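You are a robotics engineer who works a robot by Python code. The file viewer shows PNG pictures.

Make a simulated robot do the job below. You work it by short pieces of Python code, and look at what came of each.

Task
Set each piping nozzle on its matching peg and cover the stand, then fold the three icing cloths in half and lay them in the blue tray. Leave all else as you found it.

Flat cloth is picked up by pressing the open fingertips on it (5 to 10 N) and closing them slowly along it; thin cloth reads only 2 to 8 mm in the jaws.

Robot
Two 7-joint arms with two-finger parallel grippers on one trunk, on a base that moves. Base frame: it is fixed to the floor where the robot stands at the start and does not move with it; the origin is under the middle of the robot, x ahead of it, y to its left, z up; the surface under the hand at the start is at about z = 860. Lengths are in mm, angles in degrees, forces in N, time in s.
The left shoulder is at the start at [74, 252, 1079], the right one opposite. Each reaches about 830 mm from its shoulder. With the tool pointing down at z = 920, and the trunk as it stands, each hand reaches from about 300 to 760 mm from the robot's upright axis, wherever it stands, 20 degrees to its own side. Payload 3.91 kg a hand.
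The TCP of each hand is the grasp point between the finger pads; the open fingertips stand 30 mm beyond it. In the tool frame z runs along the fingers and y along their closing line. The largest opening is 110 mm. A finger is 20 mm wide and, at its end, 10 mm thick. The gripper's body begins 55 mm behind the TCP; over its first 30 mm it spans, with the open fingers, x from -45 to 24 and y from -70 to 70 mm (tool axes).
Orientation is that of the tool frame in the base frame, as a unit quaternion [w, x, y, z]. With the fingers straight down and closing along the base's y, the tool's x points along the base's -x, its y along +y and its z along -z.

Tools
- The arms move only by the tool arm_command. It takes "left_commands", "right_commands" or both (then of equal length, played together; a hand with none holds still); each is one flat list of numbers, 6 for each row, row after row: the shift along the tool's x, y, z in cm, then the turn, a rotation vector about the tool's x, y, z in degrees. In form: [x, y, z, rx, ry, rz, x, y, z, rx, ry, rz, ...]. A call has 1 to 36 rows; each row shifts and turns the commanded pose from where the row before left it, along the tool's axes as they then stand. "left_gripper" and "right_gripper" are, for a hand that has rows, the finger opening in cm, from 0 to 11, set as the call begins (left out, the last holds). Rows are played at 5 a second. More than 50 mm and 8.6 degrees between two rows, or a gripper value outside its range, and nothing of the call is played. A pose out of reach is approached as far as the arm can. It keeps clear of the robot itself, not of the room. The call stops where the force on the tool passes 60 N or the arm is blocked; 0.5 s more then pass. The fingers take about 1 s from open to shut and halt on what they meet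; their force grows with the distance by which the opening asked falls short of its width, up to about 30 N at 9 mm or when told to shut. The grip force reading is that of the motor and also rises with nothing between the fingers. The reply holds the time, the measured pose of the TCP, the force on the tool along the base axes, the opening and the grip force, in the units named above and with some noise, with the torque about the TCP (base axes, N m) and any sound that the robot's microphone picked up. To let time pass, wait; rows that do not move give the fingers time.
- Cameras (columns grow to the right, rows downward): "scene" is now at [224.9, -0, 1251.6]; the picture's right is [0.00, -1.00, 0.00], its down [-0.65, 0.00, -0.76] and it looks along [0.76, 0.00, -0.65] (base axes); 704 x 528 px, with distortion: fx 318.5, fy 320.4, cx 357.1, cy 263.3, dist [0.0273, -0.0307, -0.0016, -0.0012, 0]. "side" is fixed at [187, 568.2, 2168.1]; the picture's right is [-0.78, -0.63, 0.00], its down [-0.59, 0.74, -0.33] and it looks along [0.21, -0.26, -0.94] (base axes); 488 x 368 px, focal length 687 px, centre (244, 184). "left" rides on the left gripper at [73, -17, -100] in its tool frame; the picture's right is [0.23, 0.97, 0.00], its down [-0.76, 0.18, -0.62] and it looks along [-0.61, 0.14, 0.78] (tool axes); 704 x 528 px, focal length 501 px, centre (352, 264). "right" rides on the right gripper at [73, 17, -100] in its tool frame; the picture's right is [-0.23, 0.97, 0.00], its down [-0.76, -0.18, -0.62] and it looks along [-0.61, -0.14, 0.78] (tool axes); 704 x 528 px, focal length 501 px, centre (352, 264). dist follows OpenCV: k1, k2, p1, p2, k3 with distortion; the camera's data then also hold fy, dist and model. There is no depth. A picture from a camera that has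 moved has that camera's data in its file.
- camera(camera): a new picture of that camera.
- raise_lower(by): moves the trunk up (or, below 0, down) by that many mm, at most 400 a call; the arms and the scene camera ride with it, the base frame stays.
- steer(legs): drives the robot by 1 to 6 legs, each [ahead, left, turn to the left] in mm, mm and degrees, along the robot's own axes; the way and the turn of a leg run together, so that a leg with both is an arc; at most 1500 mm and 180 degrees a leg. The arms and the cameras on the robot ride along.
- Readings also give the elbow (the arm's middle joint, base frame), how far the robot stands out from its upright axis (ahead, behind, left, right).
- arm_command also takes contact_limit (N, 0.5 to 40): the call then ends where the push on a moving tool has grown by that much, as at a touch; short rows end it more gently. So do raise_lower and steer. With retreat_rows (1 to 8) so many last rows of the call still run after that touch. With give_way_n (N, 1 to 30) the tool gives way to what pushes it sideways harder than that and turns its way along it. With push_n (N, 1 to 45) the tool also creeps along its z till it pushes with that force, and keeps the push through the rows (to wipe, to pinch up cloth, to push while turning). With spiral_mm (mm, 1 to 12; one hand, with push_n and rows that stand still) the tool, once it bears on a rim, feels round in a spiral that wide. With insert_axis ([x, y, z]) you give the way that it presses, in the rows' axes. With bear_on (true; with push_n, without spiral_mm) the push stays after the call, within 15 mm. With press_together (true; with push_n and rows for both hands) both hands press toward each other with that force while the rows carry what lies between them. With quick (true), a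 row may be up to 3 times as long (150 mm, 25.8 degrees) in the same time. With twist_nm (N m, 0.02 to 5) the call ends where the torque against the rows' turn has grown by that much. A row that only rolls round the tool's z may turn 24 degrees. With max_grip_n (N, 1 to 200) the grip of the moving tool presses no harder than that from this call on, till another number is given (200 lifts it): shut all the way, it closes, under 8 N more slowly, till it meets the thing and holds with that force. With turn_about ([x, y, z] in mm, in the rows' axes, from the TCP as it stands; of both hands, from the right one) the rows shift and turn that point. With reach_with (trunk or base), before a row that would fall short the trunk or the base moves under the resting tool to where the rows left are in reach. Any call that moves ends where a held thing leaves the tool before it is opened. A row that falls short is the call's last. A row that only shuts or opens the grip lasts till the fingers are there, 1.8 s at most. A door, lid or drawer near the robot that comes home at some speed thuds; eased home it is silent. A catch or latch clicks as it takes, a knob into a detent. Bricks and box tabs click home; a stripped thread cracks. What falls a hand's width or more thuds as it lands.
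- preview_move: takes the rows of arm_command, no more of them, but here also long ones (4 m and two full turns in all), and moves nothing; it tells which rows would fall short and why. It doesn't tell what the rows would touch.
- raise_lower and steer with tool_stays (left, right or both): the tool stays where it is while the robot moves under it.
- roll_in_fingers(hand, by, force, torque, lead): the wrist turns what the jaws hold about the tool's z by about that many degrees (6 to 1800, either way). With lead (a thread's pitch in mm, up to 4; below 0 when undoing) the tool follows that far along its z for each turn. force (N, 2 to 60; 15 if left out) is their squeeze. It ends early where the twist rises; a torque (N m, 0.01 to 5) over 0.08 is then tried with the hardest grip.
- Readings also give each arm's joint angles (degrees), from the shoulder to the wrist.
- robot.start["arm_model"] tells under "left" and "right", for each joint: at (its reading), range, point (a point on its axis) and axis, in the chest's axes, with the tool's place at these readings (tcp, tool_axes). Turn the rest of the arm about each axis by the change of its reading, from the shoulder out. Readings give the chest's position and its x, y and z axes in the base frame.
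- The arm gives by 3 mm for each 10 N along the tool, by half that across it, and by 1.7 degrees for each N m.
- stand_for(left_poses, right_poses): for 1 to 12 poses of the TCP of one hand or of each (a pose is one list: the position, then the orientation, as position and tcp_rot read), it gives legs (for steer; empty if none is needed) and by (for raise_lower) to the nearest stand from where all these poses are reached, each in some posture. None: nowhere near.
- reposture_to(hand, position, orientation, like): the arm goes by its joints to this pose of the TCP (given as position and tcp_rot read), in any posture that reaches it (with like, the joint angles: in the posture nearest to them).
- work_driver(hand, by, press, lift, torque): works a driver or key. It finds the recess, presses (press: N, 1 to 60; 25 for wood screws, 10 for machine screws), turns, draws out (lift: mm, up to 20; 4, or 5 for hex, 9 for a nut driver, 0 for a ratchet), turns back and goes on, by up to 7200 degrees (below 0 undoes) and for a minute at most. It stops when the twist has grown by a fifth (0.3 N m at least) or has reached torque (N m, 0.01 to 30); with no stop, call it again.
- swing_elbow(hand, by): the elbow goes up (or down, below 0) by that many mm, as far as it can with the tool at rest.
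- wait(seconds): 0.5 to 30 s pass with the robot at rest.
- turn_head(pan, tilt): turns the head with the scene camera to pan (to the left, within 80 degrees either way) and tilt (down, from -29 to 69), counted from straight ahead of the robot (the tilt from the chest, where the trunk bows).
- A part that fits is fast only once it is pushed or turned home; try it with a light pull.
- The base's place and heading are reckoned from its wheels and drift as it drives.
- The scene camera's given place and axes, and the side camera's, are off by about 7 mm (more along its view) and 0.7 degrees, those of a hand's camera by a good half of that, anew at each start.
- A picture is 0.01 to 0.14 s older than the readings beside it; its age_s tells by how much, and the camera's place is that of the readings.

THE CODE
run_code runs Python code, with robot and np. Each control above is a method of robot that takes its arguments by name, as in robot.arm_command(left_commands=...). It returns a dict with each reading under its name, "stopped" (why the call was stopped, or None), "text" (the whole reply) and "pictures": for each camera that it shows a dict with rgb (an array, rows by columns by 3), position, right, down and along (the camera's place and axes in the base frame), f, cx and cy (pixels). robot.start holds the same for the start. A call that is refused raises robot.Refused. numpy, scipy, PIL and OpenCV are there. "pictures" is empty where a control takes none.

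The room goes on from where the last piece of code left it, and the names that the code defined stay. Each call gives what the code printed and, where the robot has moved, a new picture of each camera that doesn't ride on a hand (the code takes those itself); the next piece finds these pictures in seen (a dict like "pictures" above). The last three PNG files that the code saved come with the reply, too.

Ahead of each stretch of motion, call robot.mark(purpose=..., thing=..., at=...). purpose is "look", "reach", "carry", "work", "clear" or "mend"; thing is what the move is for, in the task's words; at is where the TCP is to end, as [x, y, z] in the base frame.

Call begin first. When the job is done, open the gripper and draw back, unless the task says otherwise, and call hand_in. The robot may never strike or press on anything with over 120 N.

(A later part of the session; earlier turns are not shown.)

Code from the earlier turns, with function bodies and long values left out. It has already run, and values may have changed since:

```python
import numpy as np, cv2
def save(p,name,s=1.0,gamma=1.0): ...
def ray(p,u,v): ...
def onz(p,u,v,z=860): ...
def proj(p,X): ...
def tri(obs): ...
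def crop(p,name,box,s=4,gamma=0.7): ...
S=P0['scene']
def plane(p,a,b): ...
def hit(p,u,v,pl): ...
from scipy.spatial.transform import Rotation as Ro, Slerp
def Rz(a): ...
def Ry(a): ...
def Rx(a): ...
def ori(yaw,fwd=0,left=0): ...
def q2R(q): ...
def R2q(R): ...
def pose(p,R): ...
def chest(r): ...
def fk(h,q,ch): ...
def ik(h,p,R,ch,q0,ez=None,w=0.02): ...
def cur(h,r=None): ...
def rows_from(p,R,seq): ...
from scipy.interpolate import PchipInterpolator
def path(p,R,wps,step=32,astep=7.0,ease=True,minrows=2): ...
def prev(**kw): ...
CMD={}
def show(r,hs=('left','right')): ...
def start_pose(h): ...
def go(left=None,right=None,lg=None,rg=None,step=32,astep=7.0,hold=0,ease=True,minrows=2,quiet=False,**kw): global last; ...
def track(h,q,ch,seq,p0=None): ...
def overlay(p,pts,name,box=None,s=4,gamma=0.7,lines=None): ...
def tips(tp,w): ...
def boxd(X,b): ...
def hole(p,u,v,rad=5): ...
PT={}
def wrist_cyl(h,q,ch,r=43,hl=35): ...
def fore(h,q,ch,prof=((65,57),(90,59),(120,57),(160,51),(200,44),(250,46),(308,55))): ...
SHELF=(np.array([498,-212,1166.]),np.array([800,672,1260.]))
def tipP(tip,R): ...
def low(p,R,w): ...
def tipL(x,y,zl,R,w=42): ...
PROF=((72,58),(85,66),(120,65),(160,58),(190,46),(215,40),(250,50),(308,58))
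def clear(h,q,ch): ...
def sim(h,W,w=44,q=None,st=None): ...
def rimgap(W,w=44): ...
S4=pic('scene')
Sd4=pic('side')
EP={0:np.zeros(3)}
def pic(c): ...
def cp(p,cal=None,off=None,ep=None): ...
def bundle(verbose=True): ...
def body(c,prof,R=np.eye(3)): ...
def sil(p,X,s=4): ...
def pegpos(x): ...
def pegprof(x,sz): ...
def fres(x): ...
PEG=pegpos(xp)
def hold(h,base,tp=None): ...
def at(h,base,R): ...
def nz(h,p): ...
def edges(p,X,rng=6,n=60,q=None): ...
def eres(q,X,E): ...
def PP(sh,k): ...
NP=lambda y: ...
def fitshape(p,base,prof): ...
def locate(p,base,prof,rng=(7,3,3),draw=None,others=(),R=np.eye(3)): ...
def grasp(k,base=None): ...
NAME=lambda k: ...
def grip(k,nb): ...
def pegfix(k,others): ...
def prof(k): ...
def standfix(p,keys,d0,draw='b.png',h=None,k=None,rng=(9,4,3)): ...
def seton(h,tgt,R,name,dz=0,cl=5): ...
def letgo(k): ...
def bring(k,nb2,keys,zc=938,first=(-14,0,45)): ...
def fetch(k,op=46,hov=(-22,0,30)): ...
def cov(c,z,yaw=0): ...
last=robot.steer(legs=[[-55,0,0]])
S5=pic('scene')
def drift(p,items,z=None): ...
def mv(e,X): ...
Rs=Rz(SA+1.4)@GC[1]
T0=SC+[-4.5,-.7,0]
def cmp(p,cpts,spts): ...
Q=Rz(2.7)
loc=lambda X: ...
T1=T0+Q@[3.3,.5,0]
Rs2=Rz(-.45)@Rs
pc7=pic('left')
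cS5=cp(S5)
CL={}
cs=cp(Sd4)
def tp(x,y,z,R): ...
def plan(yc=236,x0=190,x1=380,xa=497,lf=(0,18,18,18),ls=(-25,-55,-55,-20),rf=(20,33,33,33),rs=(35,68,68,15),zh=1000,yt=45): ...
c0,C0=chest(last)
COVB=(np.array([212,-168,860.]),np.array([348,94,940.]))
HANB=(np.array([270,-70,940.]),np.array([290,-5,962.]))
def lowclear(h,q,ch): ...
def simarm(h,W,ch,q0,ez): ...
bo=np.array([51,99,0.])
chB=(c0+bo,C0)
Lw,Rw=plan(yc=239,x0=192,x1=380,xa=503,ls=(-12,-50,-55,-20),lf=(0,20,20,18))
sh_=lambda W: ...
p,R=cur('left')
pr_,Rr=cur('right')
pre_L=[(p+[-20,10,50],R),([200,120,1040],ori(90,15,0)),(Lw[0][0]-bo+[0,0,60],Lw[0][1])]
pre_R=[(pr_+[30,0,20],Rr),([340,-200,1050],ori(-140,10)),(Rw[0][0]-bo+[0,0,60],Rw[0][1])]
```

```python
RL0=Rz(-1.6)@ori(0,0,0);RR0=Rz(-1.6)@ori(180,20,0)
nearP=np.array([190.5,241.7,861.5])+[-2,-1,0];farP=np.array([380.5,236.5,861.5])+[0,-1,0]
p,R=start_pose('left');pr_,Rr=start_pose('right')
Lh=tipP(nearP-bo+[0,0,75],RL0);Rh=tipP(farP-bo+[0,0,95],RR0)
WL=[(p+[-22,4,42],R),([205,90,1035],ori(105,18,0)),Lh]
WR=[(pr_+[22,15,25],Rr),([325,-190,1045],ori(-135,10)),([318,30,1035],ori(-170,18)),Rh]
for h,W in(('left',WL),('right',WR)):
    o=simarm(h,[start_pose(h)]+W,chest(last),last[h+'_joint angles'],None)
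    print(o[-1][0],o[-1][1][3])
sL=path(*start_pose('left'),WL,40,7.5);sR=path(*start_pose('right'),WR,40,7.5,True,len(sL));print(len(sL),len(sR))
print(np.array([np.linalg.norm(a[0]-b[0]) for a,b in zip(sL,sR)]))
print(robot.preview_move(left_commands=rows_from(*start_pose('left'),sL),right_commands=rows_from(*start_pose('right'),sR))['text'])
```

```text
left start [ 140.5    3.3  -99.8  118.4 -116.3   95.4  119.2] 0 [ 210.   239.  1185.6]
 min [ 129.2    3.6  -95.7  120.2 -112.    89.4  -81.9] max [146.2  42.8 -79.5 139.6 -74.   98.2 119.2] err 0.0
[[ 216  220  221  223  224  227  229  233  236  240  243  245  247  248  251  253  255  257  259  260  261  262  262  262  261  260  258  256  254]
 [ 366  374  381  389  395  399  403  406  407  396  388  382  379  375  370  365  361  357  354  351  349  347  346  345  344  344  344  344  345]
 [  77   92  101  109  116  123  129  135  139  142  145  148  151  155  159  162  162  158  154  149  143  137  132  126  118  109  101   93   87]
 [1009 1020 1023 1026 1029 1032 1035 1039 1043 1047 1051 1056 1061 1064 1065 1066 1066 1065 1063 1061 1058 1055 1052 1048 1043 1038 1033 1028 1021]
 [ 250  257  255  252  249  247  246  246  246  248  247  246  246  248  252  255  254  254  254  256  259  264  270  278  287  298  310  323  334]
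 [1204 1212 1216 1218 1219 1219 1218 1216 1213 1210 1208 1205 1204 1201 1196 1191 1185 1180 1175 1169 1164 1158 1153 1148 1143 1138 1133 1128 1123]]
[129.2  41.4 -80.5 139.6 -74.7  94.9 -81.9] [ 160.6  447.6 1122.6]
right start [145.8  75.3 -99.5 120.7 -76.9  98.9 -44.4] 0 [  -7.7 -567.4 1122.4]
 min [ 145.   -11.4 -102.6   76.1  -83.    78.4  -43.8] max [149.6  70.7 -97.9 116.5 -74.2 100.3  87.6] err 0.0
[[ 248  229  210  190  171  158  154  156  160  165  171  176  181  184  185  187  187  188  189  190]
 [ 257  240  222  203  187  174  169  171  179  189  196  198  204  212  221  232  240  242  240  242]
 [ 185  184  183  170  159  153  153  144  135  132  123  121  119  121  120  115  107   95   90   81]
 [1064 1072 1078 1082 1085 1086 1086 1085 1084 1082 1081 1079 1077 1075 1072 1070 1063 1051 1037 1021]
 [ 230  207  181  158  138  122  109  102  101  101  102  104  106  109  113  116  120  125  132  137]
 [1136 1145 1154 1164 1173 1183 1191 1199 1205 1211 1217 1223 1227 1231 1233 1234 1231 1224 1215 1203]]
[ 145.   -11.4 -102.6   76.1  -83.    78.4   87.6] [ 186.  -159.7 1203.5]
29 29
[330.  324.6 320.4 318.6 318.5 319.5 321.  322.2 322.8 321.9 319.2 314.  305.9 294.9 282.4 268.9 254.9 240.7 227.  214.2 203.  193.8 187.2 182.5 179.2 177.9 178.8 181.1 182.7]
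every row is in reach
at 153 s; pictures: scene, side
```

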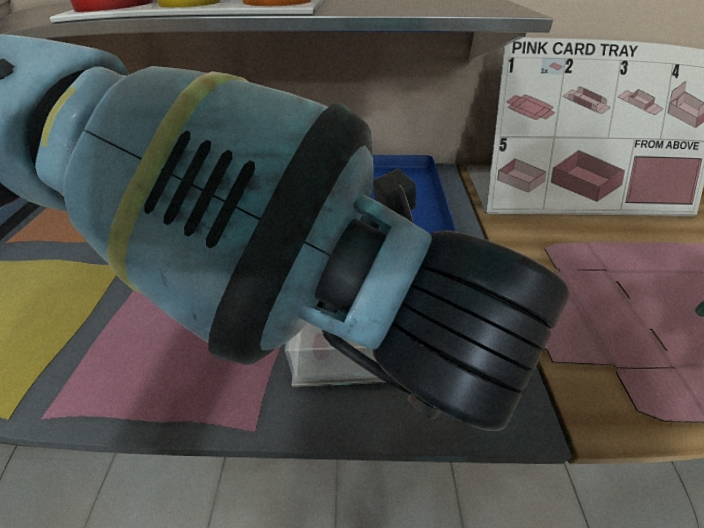

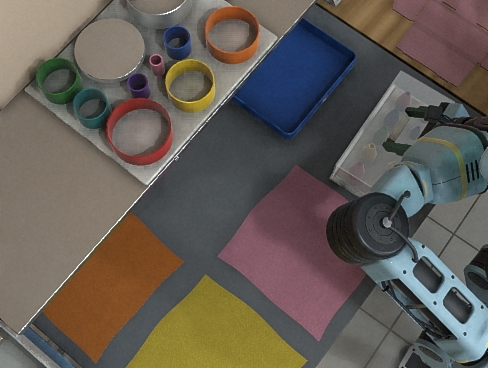

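```python
robot.mark(purpose='reach',thing='pink icing cloth',at=[189,241,892])
go(left=WL,right=WR,rg=50,step=40,astep=7.5)
last=robot.steer(legs=[[51,99,0]]);CMD.clear();show(last)
EP[2]=np.zeros(3);CUR=3
S8=pic('scene');pl8=pic('left');pr8=pic('right')
save(S8,'scene.png',2,0.6);save(pl8,'left.png',1.3,0.9);save(pr8,'right.png',1.3,0.9)
```

```text
left [137.7 141.3 966.2] z [-0.002, -0.002, -1.0] F [-0.4, 0.3, -0.1] w 76.5 g 0.0 el [161.0, 447.0, 1122.0] q [128.9, 41.4, -80.4, 139.4, -74.9, 94.9, -81.6]
right [319.8 137.1 984.4] z [0.342, -0.013, -0.939] F [-0.7, -0.3, 0.0] w 49.8 g 0.0 el [202.0, -163.9, 1161.0] q [135.8, -10.5, -92.1, 75.7, -94.8, 88.3, 87.6]
t 160.0 stopped None ["left joints allow a turn about the tool's z of: [90.0, -260.0]", "right joints allow a turn about the tool's z of: [80.0, -50.0]"] chest [-125.7, -0.3, 1090.6] base [-186.0, 1.3, -0.2]
left [190.1 233.8 966.2] z [-0.002, -0.002, -1.0] F [-0.3, 0.3, -0.1] w 76.5 g 0.1 el [214.1, 539.9, 1122.0] q [128.9, 41.4, -80.4, 139.4, -74.8, 94.9, -81.6]
right [371.9 229.4 984.5] z [0.342, -0.015, -0.939] F [-0.5, 0.1, 0.2] w 49.8 g 0.1 el [253.0, -72.0, 1161.0] q [135.8, -10.5, -92.1, 75.8, -94.9, 88.3, 87.6]
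t 161.8 stopped None [] chest [-73.9, 93.5, 1090.4] base [-129.0, 95.1, -0.7]
at 162 s; pictures: scene, side, scene.png, left.png, right.png
```

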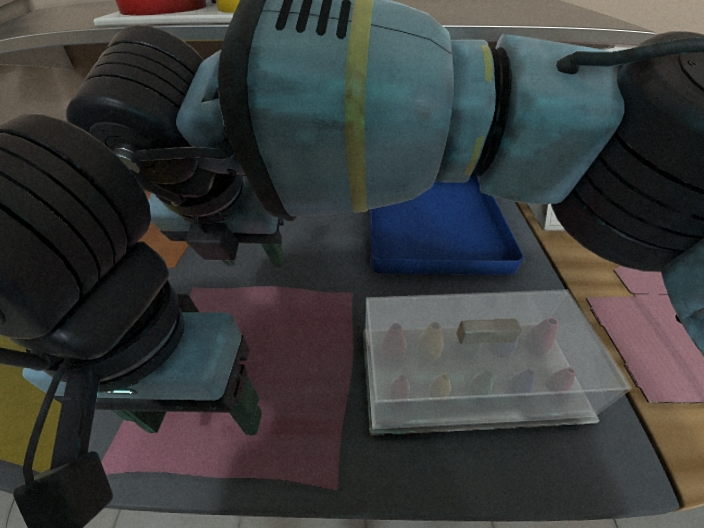

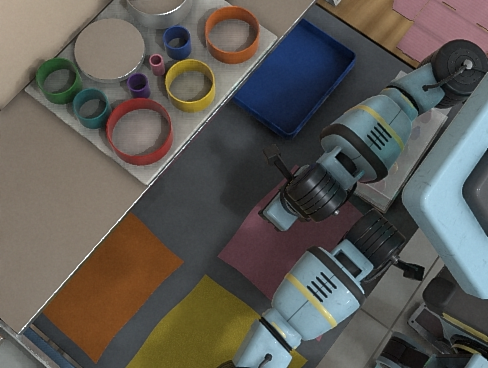

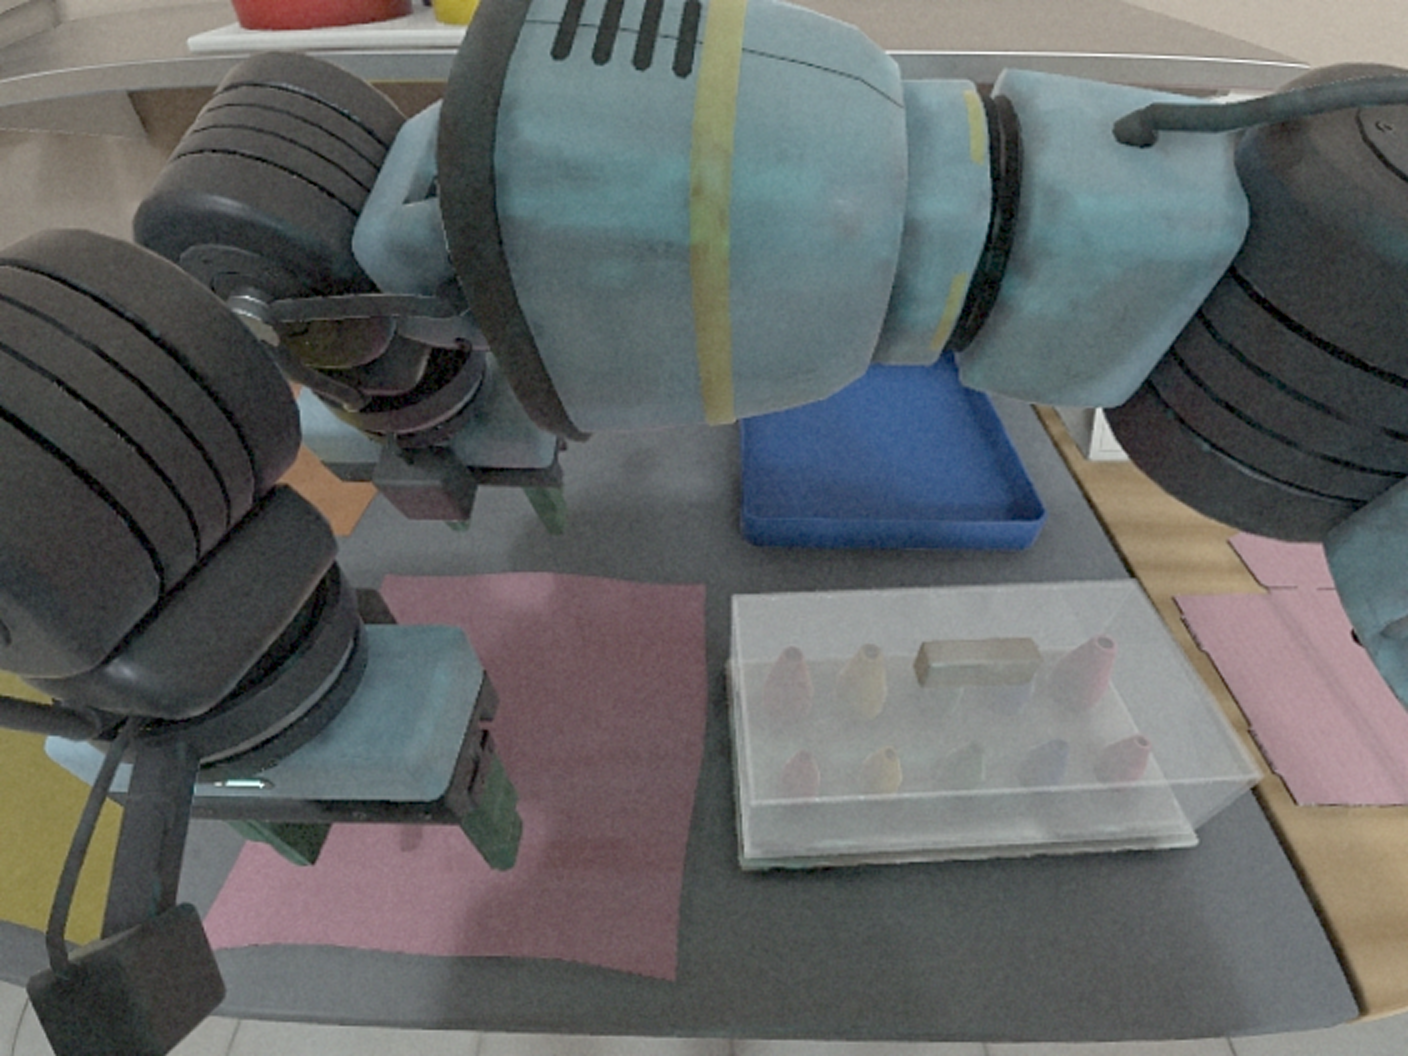

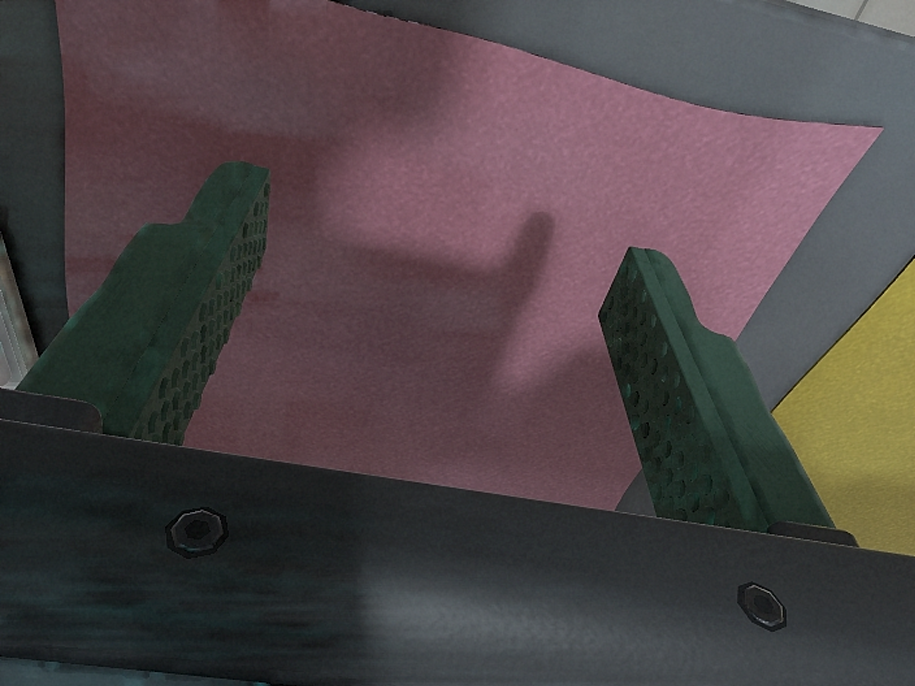

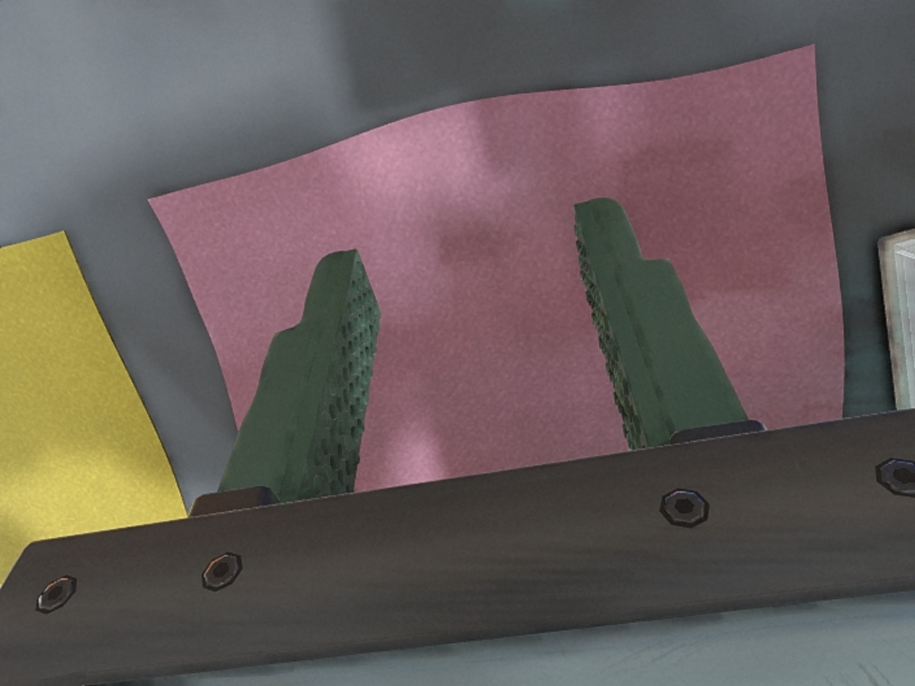

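```python
it=[(CL['pink'][0],383/2,576/2),(CL['pink'][1],705/2,586/2),(CL['pink'][2],675/2,979/2),(PT['oc1'],350/2,535/2),(np.array([467.6,79.9,892]),741/2,507/2)]
it=it[:4]+[(PT['standNR']+[0,0,3],1197/2,842/2),(PT['standNL']+[0,0,3],741/2,862/2)]
e3=drift(S8,it)
for k in(0,1):EP[k]=np.r_[mv(e3,[*EP[k][:2],0])[:2],EP[k][2]+e3[2]]
EP[2]=e3
for D in(PT,PEG,CL):
    for k in D:D[k]=mv(e3,D[k])
print(CL['pink'])
print('right cam',[onz(cp(pr8),u/1.3,v/1.3,861.5) for u,v in[(148,199),(815,44),(480,99),(235,420),(843,380)]])
print('left cam',[onz(cp(pl8),u/1.3,v/1.3,861.5) for u,v in[(884,127),(540,58),(800,243),(64,100),(66,250)]])
print('scene',[onz(cp(S8),u/2,v/2,861.5) for u,v in[(383,576),(705,586),(675,979),(681,870),(706,690)]])
print('tray',[onz(cp(S8),u/2,v/2,892) for u,v in[(741,505),(1045,510),(890,520)]])
```

```text
drift [1.57, -1.85, 0.13] 1.89
[[414.9 359.9 861.5]
 [409.6 109.3 861.5]
 [159.3 116.2 861.5]
 [163.8 363.9 861.5]]
right cam [array([417.1, 355.5, 861.5]), array([411.5, 105.6, 861.5]), array([421.8, 220.8, 861.5]), array([319.6, 354.3, 861.5]), array([284.7, 103.9, 861.5])]
left cam [array([163.3, 366.8, 861.5]), array([165.8, 255.6, 861.5]), array([206.5, 362.9, 861.5]), array([207.6, 116.4, 861.5]), array([263.3, 108.4, 861.5])]
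scene [array([414.3, 360.2, 861.5]), array([407.7, 109.2, 861.5]), array([158.2, 116.5, 861.5]), array([207.3, 116.4, 861.5]), array([317.6, 105.9, 861.5])]
tray [array([466.4,  81.6, 892. ]), array([ 463.4, -158.2,  892. ]), array([450.7, -34.5, 892. ])]
at 162 s; pictures: none, as the robot has not moved
```

```python
RL0=Rz(-2.5)@ori(0,0,0);RR0=Rz(-2.5)@ori(180,20,0)
Lp0=tipP([191,241,865.5],RL0);Rp0=tipP([389,230.5,869],RR0)
go(left=[Lp0],right=[Rp0],lg=50,step=20)
Z=lambda n:[0.]*6*n
robot.mark(purpose='work',thing='pink icing cloth',at=[191,241,891])
last=robot.arm_command(left_commands=Z(4),right_commands=Z(4),push_n=7);CMD.clear();show(last)
pl9=pic('left');pr9=pic('right');save(pl9,'left.png',1.3,0.9);save(pr9,'right.png',1.3,0.9)
```

```text
left [190.4 241.3 895.6] z [-0.004, -0.006, -1.0] F [-0.5, 0.0, -0.1] w 50.5 g 0.1 el [210.0, 550.1, 1074.1] q [119.5, 43.6, -87.1, 142.1, -89.2, 91.8, -83.4]
right [378.7 230.9 897.3] z [0.342, -0.019, -0.939] F [-0.4, 0.0, 0.2] w 49.8 g 0.1 el [260.2, -67.0, 1113.9] q [128.0, -11.5, -98.7, 75.8, -101.1, 82.0, 90.6]
t 163.6 stopped None ["left joints allow a turn about the tool's z of: [80.0, -250.0]", "right joints allow a turn about the tool's z of: [80.0, -130.0]"] chest [-74.0, 93.4, 1090.5] base [-128.9, 95.3, -0.7]
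left [191.2 241.  889.8] z [0.0, 0.002, -1.0] F [0.4, 0.9, 8.0] w 50.5 g 0.0 el [210.0, 548.9, 1071.0] q [118.7, 43.3, -87.8, 141.8, -90.6, 91.8, -83.5]
right [380.1 230.9 891. ] z [0.34, -0.019, -0.94] F [-3.6, -1.5, 7.1] w 49.8 g 0.0 el [260.0, -66.0, 1110.1] q [127.3, -11.7, -99.2, 75.0, -101.5, 81.5, 90.3]
t 164.8 stopped None ['left_mean force: [0.22, 0.35, 2.8]', 'right_mean force: [-1.53, -0.46, 2.52]', "left joints allow a turn about the tool's z of: [90.0, -250.0]", "right joints allow a turn about the tool's z of: [80.0, -130.0]"] chest [-75.0, 93.0, 1090.9] base [-128.9, 95.3, -0.7]
at 165 s; pictures: scene, side, left.png, right.png
```

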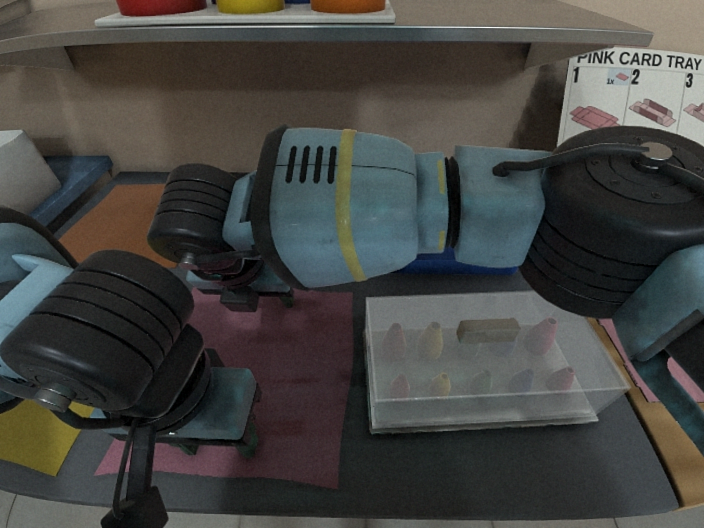

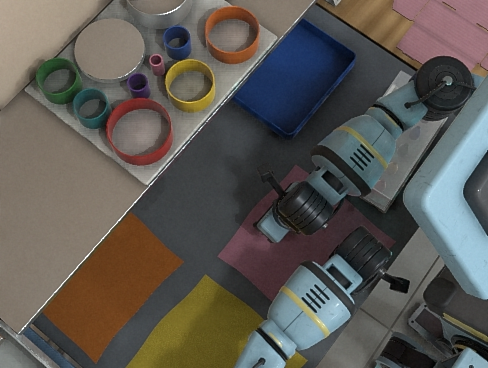

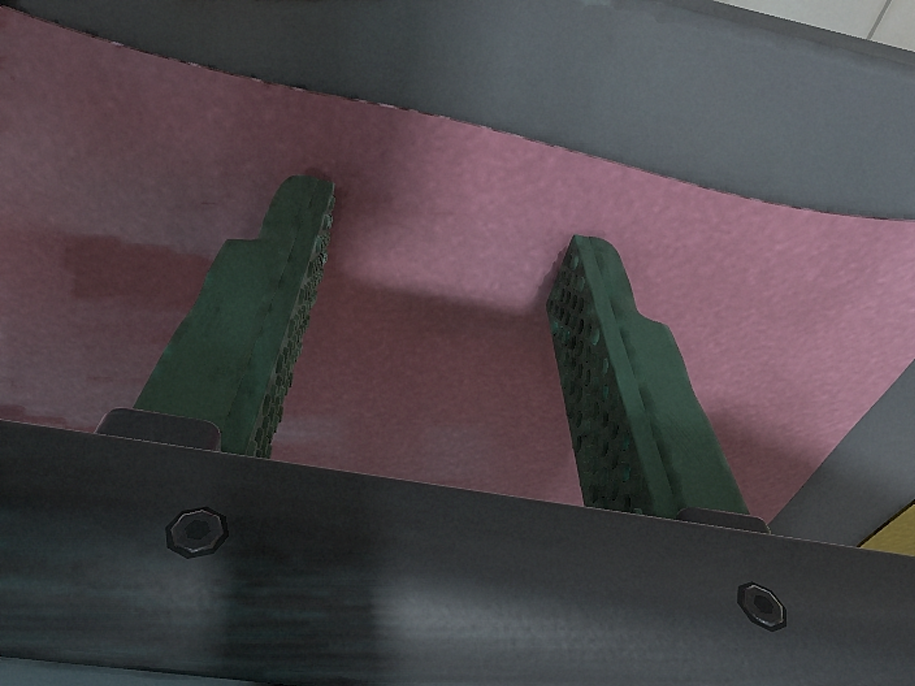

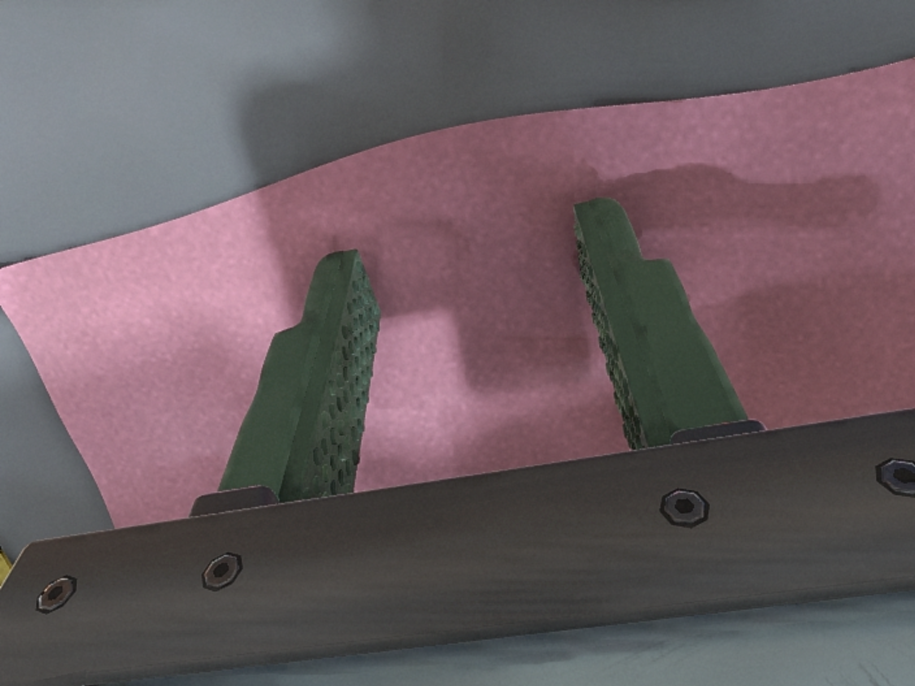

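```python
last=robot.arm_command(left_commands=Z(9),right_commands=Z(9),push_n=7,left_gripper=0,right_gripper=0,max_grip_n=7.5);show(last)
pl9=pic('left');pr9=pic('right');save(pl9,'left.png',1.3,0.9);save(pr9,'right.png',1.3,0.9)
```

```text
left [190.6 240.7 890. ] z [0.0, 0.004, -1.0] F [0.6, 0.6, 4.9] w 2.5 g 11.7 el [211.0, 547.9, 1069.9] q [118.5, 43.2, -87.5, 141.9, -90.6, 92.1, -83.1]
right [381.2 231.7 891. ] z [0.343, -0.011, -0.939] F [-1.8, 0.0, 8.9] w 2.8 g 5.8 el [259.9, -67.0, 1109.0] q [127.2, -11.5, -99.0, 75.2, -101.9, 81.1, 90.5]
t 170.6 stopped None ['left_mean force: [0.51, 0.58, 6.88]', 'right_mean force: [-1.2, 0.46, 7.04]', "left joints allow a turn about the tool's z of: [90.0, -250.0]", "right joints allow a turn about the tool's z of: [80.0, -130.0]"] chest [-74.8, 93.2, 1090.8] base [-128.9, 95.3, -0.7]
at 171 s; pictures: scene, side, left.png, right.png
```

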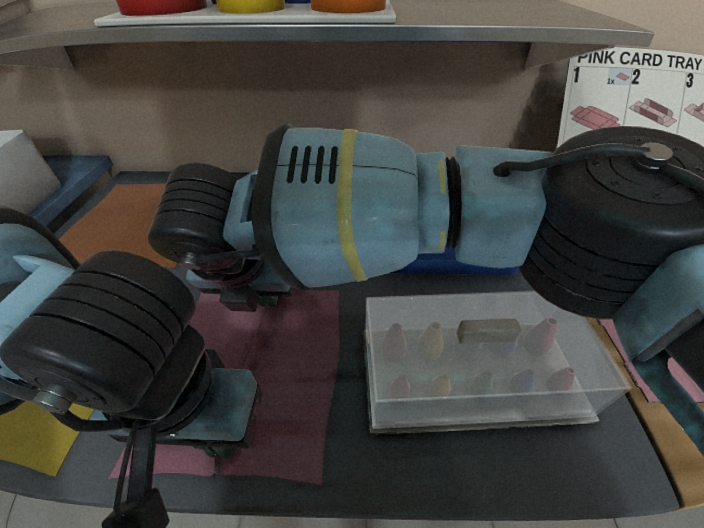

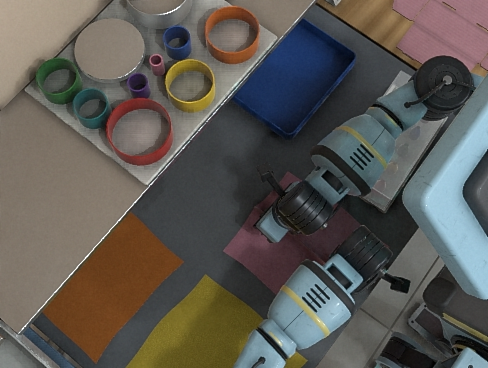

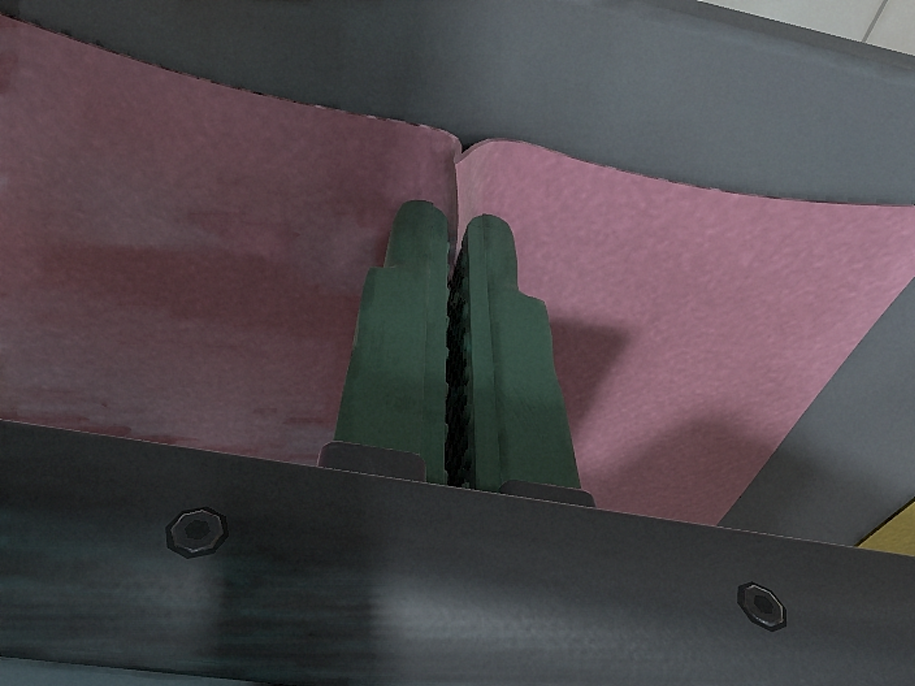

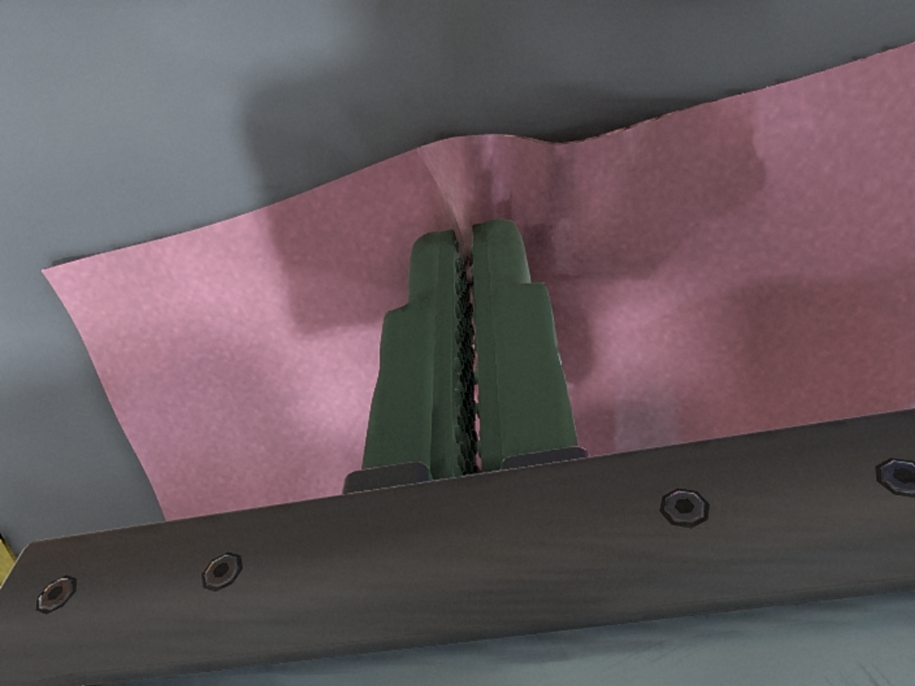

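```python
def tipof(h): p,R=cur(h);return p+30*R[:,2]
tl,tr=tipof('left'),tipof('right');print(tl,tr)
span=np.linalg.norm((tr-tl)[:2])-2
def pair(x,y,z,lf,ls,rf,rs,a=0,dz=0,sp=None):
    Q=Rz(a);n=np.array([x,y,z],float);f=n+Q@[sp or span,0,dz]
    return tipP(n,Q@ori(0,lf,ls)),tipP(f,Q@ori(180,rf,rs))
def both(P): return dict(left=[p[0] for p in P],right=[p[1] for p in P])
def pseq(P,step=26,astep=6,ease=True):
    "shared timing for both hands; P list of (left,right) poses"
    st=(start_pose('left'),start_pose('right'));A=[st]+list(P)
    tipz=lambda w:w[0]+30*w[1][:,2]
    s=[0]
    for a,b in zip(A,A[1:]):
        s.append(s[-1]+max(max(np.linalg.norm(b[i][0]-a[i][0])/step,np.degrees(Ro.from_matrix(a[i][1].T@b[i][1]).magnitude())/astep) for i in(0,1))+1e-3)
    s=np.array(s);n=int(np.ceil(s[-1]))+(2 if ease else 0);v=np.ones(n)
    if ease and n>=4:v[0]=.4;v[1]=.8;v[-1]=.35;v[-2]=.75
    t=np.clip(np.cumsum(v)/v.sum()*s[-1],0,s[-1]);out=[]
    for i in(0,1):
        T=np.array([tipz(a[i]) for a in A]);f=PchipInterpolator(s,T)(t) if len(s)>2 else np.stack([np.interp(t,s,T[:,k]) for k in range(3)],1)
        Rs=Slerp(s,Ro.from_matrix(np.array([a[i][1] for a in A])))(t).as_matrix()
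        out.append([(p-30*R[:,2],R) for p,R in zip(f,Rs)])
    return st,out
def check(P,**k):
    st,out=pseq(P,**k);ch=chest(last);res=[]
    for i,h in enumerate(('left','right')):
        o=track(h,last[h+'_joint angles'],ch,out[i]);A=np.array([x[0] for x in o])
        M=np.array([[*clear(h,x[0],ch),*lowclear(h,x[0],ch)] for x in o]);res.append(M.min(0))
        print(h,len(o),'rows; shelf,bracket,cover,bodyz,body-shelf',M.min(0).round(),'qmin',A.min(0).round(),'qmax',A.max(0).round(),'elbow',o[-1][1][3])
    if len(out[0])<=36: print(robot.preview_move(left_commands=rows_from(*st[0],out[0]),right_commands=rows_from(*st[1],out[1]))['text'])
    return np.array(res)
def go2(P,step=26,astep=6,ease=True,hold=0,**kw):
    global last
    st,out=pseq(P,step,astep,ease);out=[o+[o[-1]]*hold for o in out]
    last=robot.arm_command(left_commands=rows_from(*st[0],out[0]),right_commands=rows_from(*st[1],out[1]),**kw)
    CMD.clear()
    if not last['stopped']: CMD['left']=out[0][-1];CMD['right']=out[1][-1]
    show(last)
P=[pair(192,240.5,905,0,0,21,5,-2.6,1),pair(222,236,1000,5,-10,25,35,-2)]
check(P)
robot.mark(purpose='work',thing='pink icing cloth',at=P[-1][0][0].tolist())
go2(P,step=18,max_grip_n=200)
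def pics(sc=(100,180,460,500)):
    global pl_,pr_,ps_,pd_
    pl_=pic('left');pr_=pic('right');ps_=pic('scene');pd_=pic('side')
    save(pl_,'left.png',1.2,0.8);save(pr_,'right.png',1.2,0.8);crop(ps_,'scene.png',sc,3,0.55)
pics()
```

```text
[190.6 240.8 860. ] [391.5 231.4 862.8]
left 9 rows; shelf,bracket,cover,bodyz,body-shelf [209. 248.  76. 955. 246.] qmin [120.  43. -86. 135. -88.  93. -91.] qmax [131.  48. -71. 142. -71.  94. -83.] elbow [ 185.5  571.2 1132.2]
right 9 rows; shelf,bracket,cover,bodyz,body-shelf [115. 152.  68. 935.  53.] qmin [ 128.  -11.  -98.   76. -109.   63.   91.] qmax [ 131.    9.  -85.   94. -101.   81.  101.] elbow [ 269.5 -183.7 1127.1]
every row is in reach
left [ 219.9  242.8 1026.5] z [0.077, -0.18, -0.981] F [0.7, 0.2, -0.3] w 2.5 g 11.8 el [185.8, 573.1, 1127.2] q [129.8, 48.5, -69.9, 135.4, -71.2, 93.6, -91.0]
right [ 408.9  212.4 1019. ] z [0.439, 0.502, -0.745] F [-1.8, -0.2, -0.4] w 2.6 g 4.9 el [271.0, -184.1, 1122.1] q [127.8, 8.8, -84.0, 94.0, -109.3, 63.4, 100.1]
t 173.1 stopped None ["left joints allow a turn about the tool's z of: [80.0, -270.0]", "right joints allow a turn about the tool's z of: [100.0, -270.0]"] chest [-74.1, 93.3, 1090.7] base [-128.9, 95.3, -0.7]
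at 173 s; pictures: scene, side, left.png, right.png, scene.png
```

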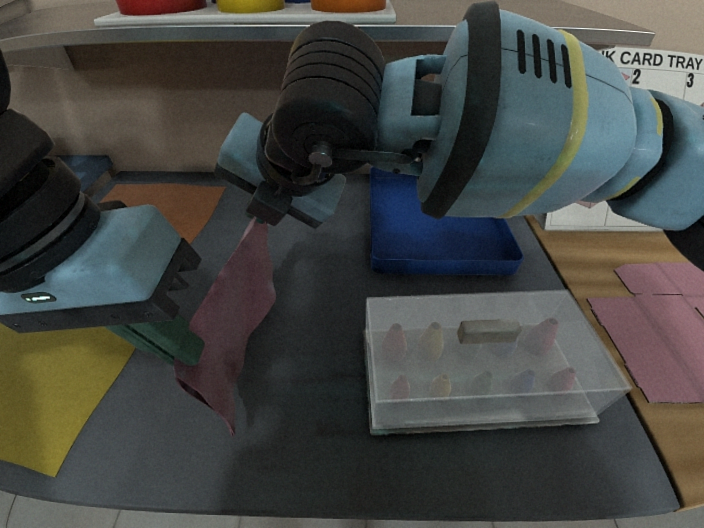

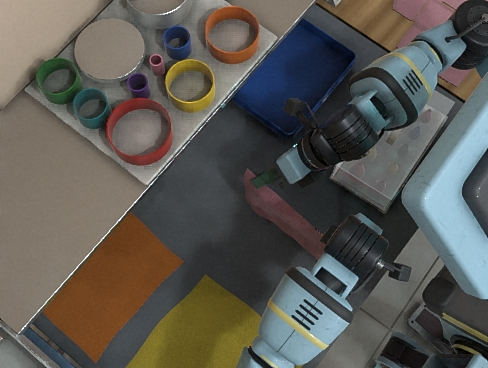

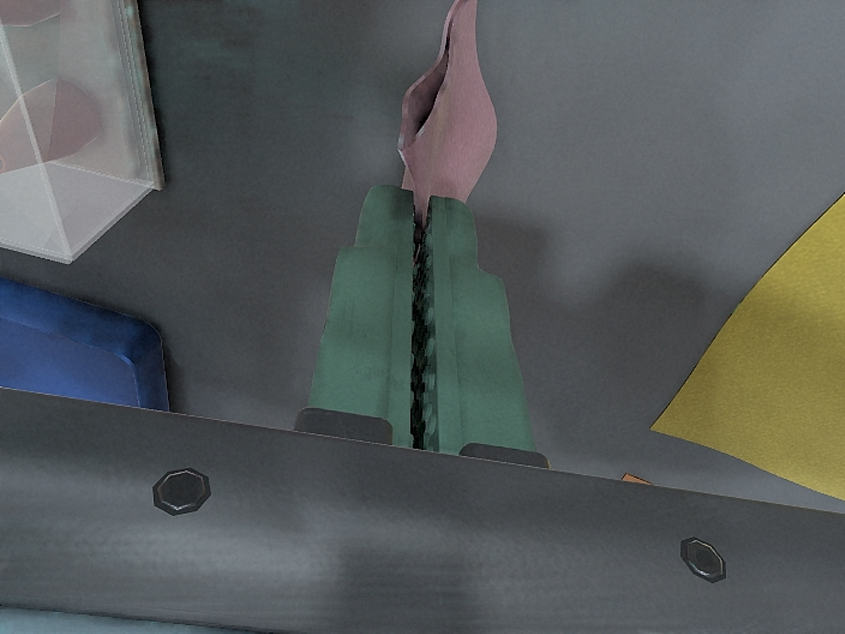

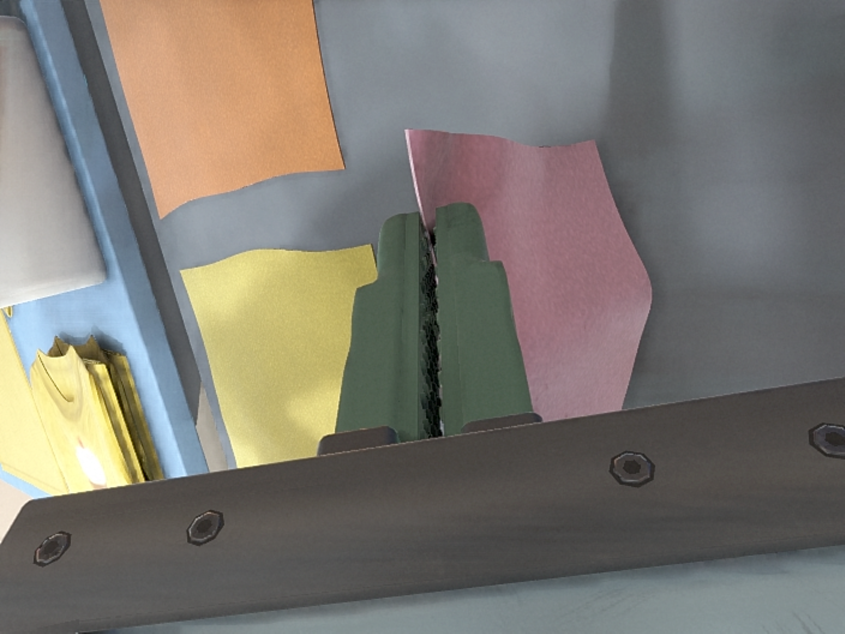

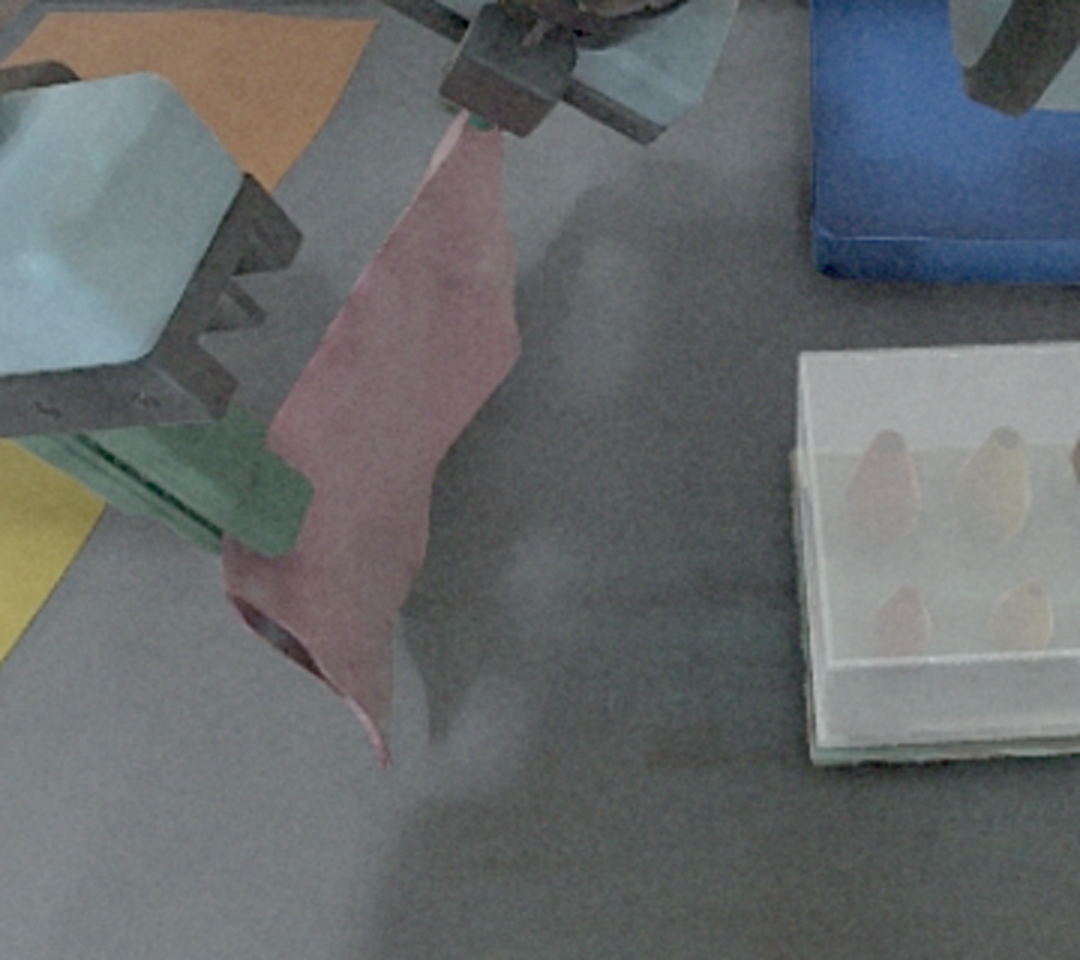

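```python
XA=499
PA=[pair(330,215,1004,13,-32,30,58,-1),pair(XA-25,150,1004,20,-52,33,68),pair(XA,52,1002,20,-55,33,68)]
PB=lambda zf,y0=0:[pair(XA,30+y0,zf+100,20,-50,33,60),pair(XA,-25+y0,zf+50,19,-34,33,38),pair(XA,-85+y0,zf,18,-14,33,6)]
r=check(PA+PB(876))
robot.mark(purpose='carry',thing='pink icing cloth',at=PB(876)[-1][0][0].tolist())
if r[:,:2].min()>15:
    go2(PA,step=24)
    pics((250,120,560,330))
```

```text
left 27 rows; shelf,bracket,cover,bodyz,body-shelf [ 34. 162.  29. 930.  33.] qmin [ 110.  -16.  -88.   44. -103.   50. -115.] qmax [129.  54. -66. 134. -72.  92. -93.] elbow [ 255.3  219.3 1075.6]
right 27 rows; shelf,bracket,cover,bodyz,body-shelf [ 29.  43.  29. 915.  21.] qmin [ 112.    1.  -84.   20. -114.   33.   15.] qmax [127.  14. -52.  93. -70.  61.  99.] elbow [ 274.1 -156.3 1066.6]
every row is in reach
left [ 489.8   75.5 1019.3] z [0.348, -0.768, -0.538] F [0.1, 0.3, -0.4] w 2.5 g 11.6 el [255.0, 466.1, 1039.1] q [111.5, 26.6, -69.0, 89.9, -93.8, 49.2, -109.7]
right [ 680.6   28.9 1010.6] z [0.551, 0.774, -0.31] F [-1.2, -0.5, -0.6] w 2.6 g 5.1 el [273.0, -173.0, 1047.9] q [112.6, 5.9, -53.2, 26.5, -69.5, 46.7, 17.0]
t 179.2 stopped None ["left joints allow a turn about the tool's z of: [60.0, -280.0]", "right joints allow a turn about the tool's z of: [160.0, -190.0]"] chest [-74.0, 93.5, 1090.4] base [-128.9, 95.3, -0.7]
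at 179 s; pictures: scene, side, left.png, right.png, scene.png
```

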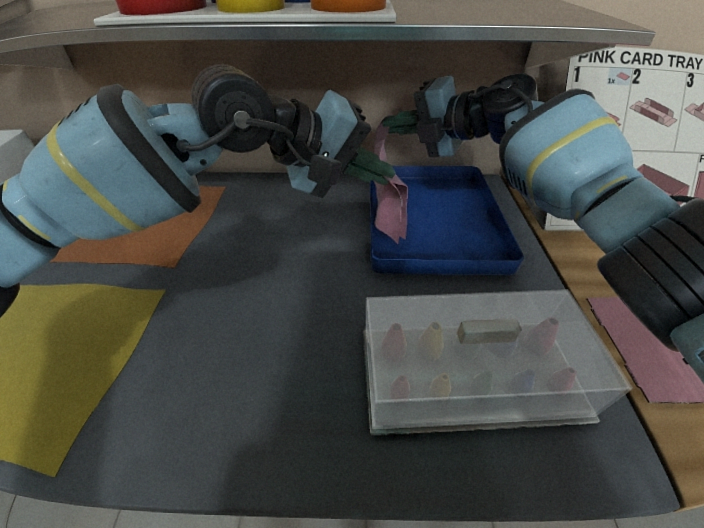

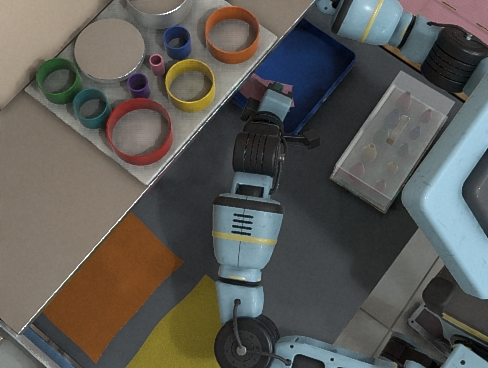

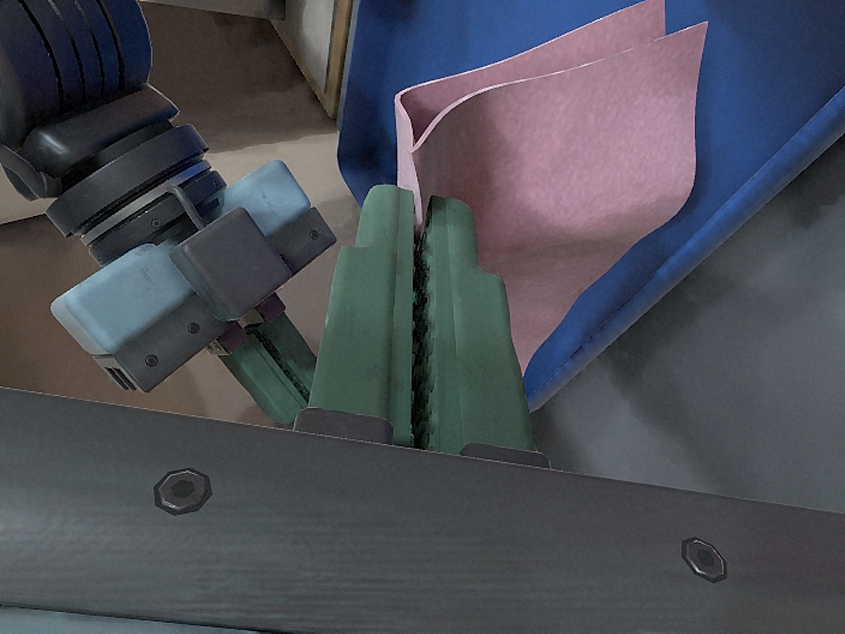

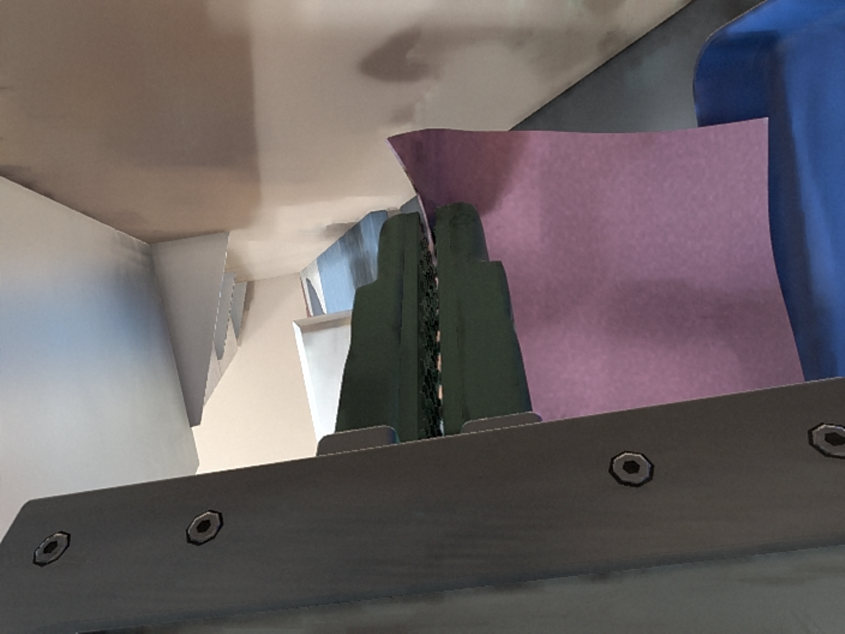

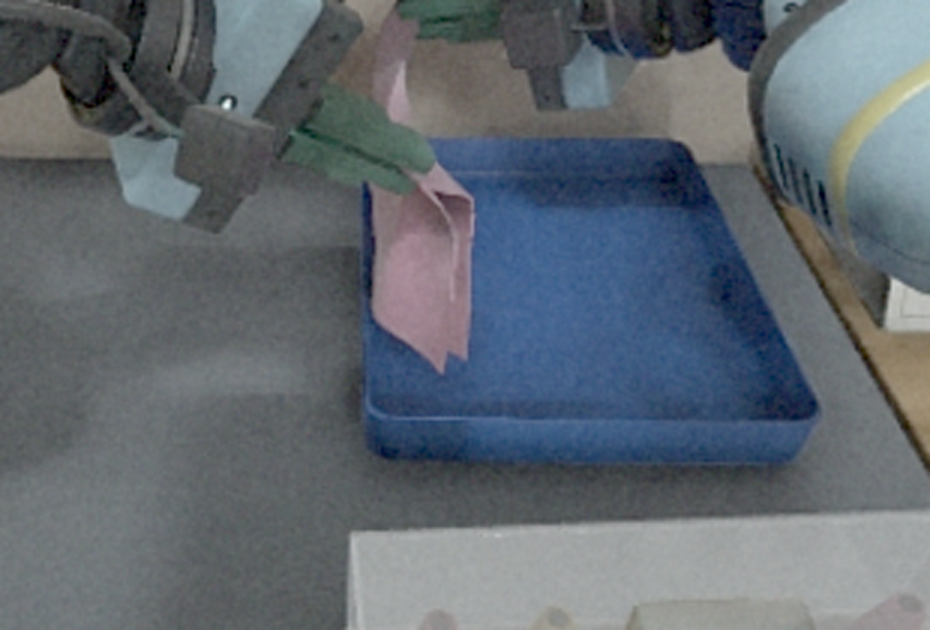

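```python
P=[pair(XA,22,980,20,-50,33,60),pair(XA,-35,926,19,-34,34,38),pair(XA,-92,877,18,-14,35,8)]
r=check(P,step=18)
if r[:,:2].min()>15:
    go2(P,step=18)
    pics((330,130,560,300))
```

```text
left 14 rows; shelf,bracket,cover,bodyz,body-shelf [ 35. 156.  29. 931.  39.] qmin [ 112.  -18.  -88.   41. -102.   50. -116.] qmax [ 120.   26.  -70.   89.  -94.   70. -106.] elbow [ 251.1  209.4 1076.2]
right 14 rows; shelf,bracket,cover,bodyz,body-shelf [ 37.  41.  42. 911.  60.] qmin [ 114.    5.  -85.   23. -102.   49.   15.] qmax [118.  11. -53.  30. -69.  54.  24.] elbow [ 272.4 -191.5 1062.2]
left hand would fall short: row 13 (row 13: the arm would meet the robot's body; short by 7.0 mm and 2.0 degrees; no clear posture reaches the last pose from here; it does with the base 100.0 mm ahead and 0.0 to the left; it does with the tool turned by [-14.0, -1.0, -5.0] degrees about the base axes; with reach_with the robot looks for a place from which the rows are in reach)
left [491.  -74.8 912.7] z [0.32, -0.282, -0.904] F [0.3, 0.5, -0.2] w 2.5 g 11.8 el [262.3, 236.9, 1075.8] q [119.9, -13.1, -86.7, 48.9, -102.8, 68.5, -112.7]
right [679.7 -93.3 903.1] z [0.574, 0.143, -0.806] F [-0.9, -0.2, 0.4] w 2.6 g 4.6 el [273.2, -188.9, 1097.0] q [126.5, 9.0, -120.6, 31.7, -64.8, 43.5, 22.9]
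t 185.4 stopped None ["left hand out of reach, approached as far as the arm can: row 13 (row 13: the arm would meet the robot's body; short by 7.0 mm and 2.0 degrees)", "left joints allow a turn about the tool's z of: [60.0, -40.0]", "right joints allow a turn about the tool's z of: [150.0, -190.0]"] chest [-74.2, 93.4, 1091.1] base [-128.9, 95.3, -0.7]
at 185 s; pictures: scene, side, left.png, right.png, scene.png
```

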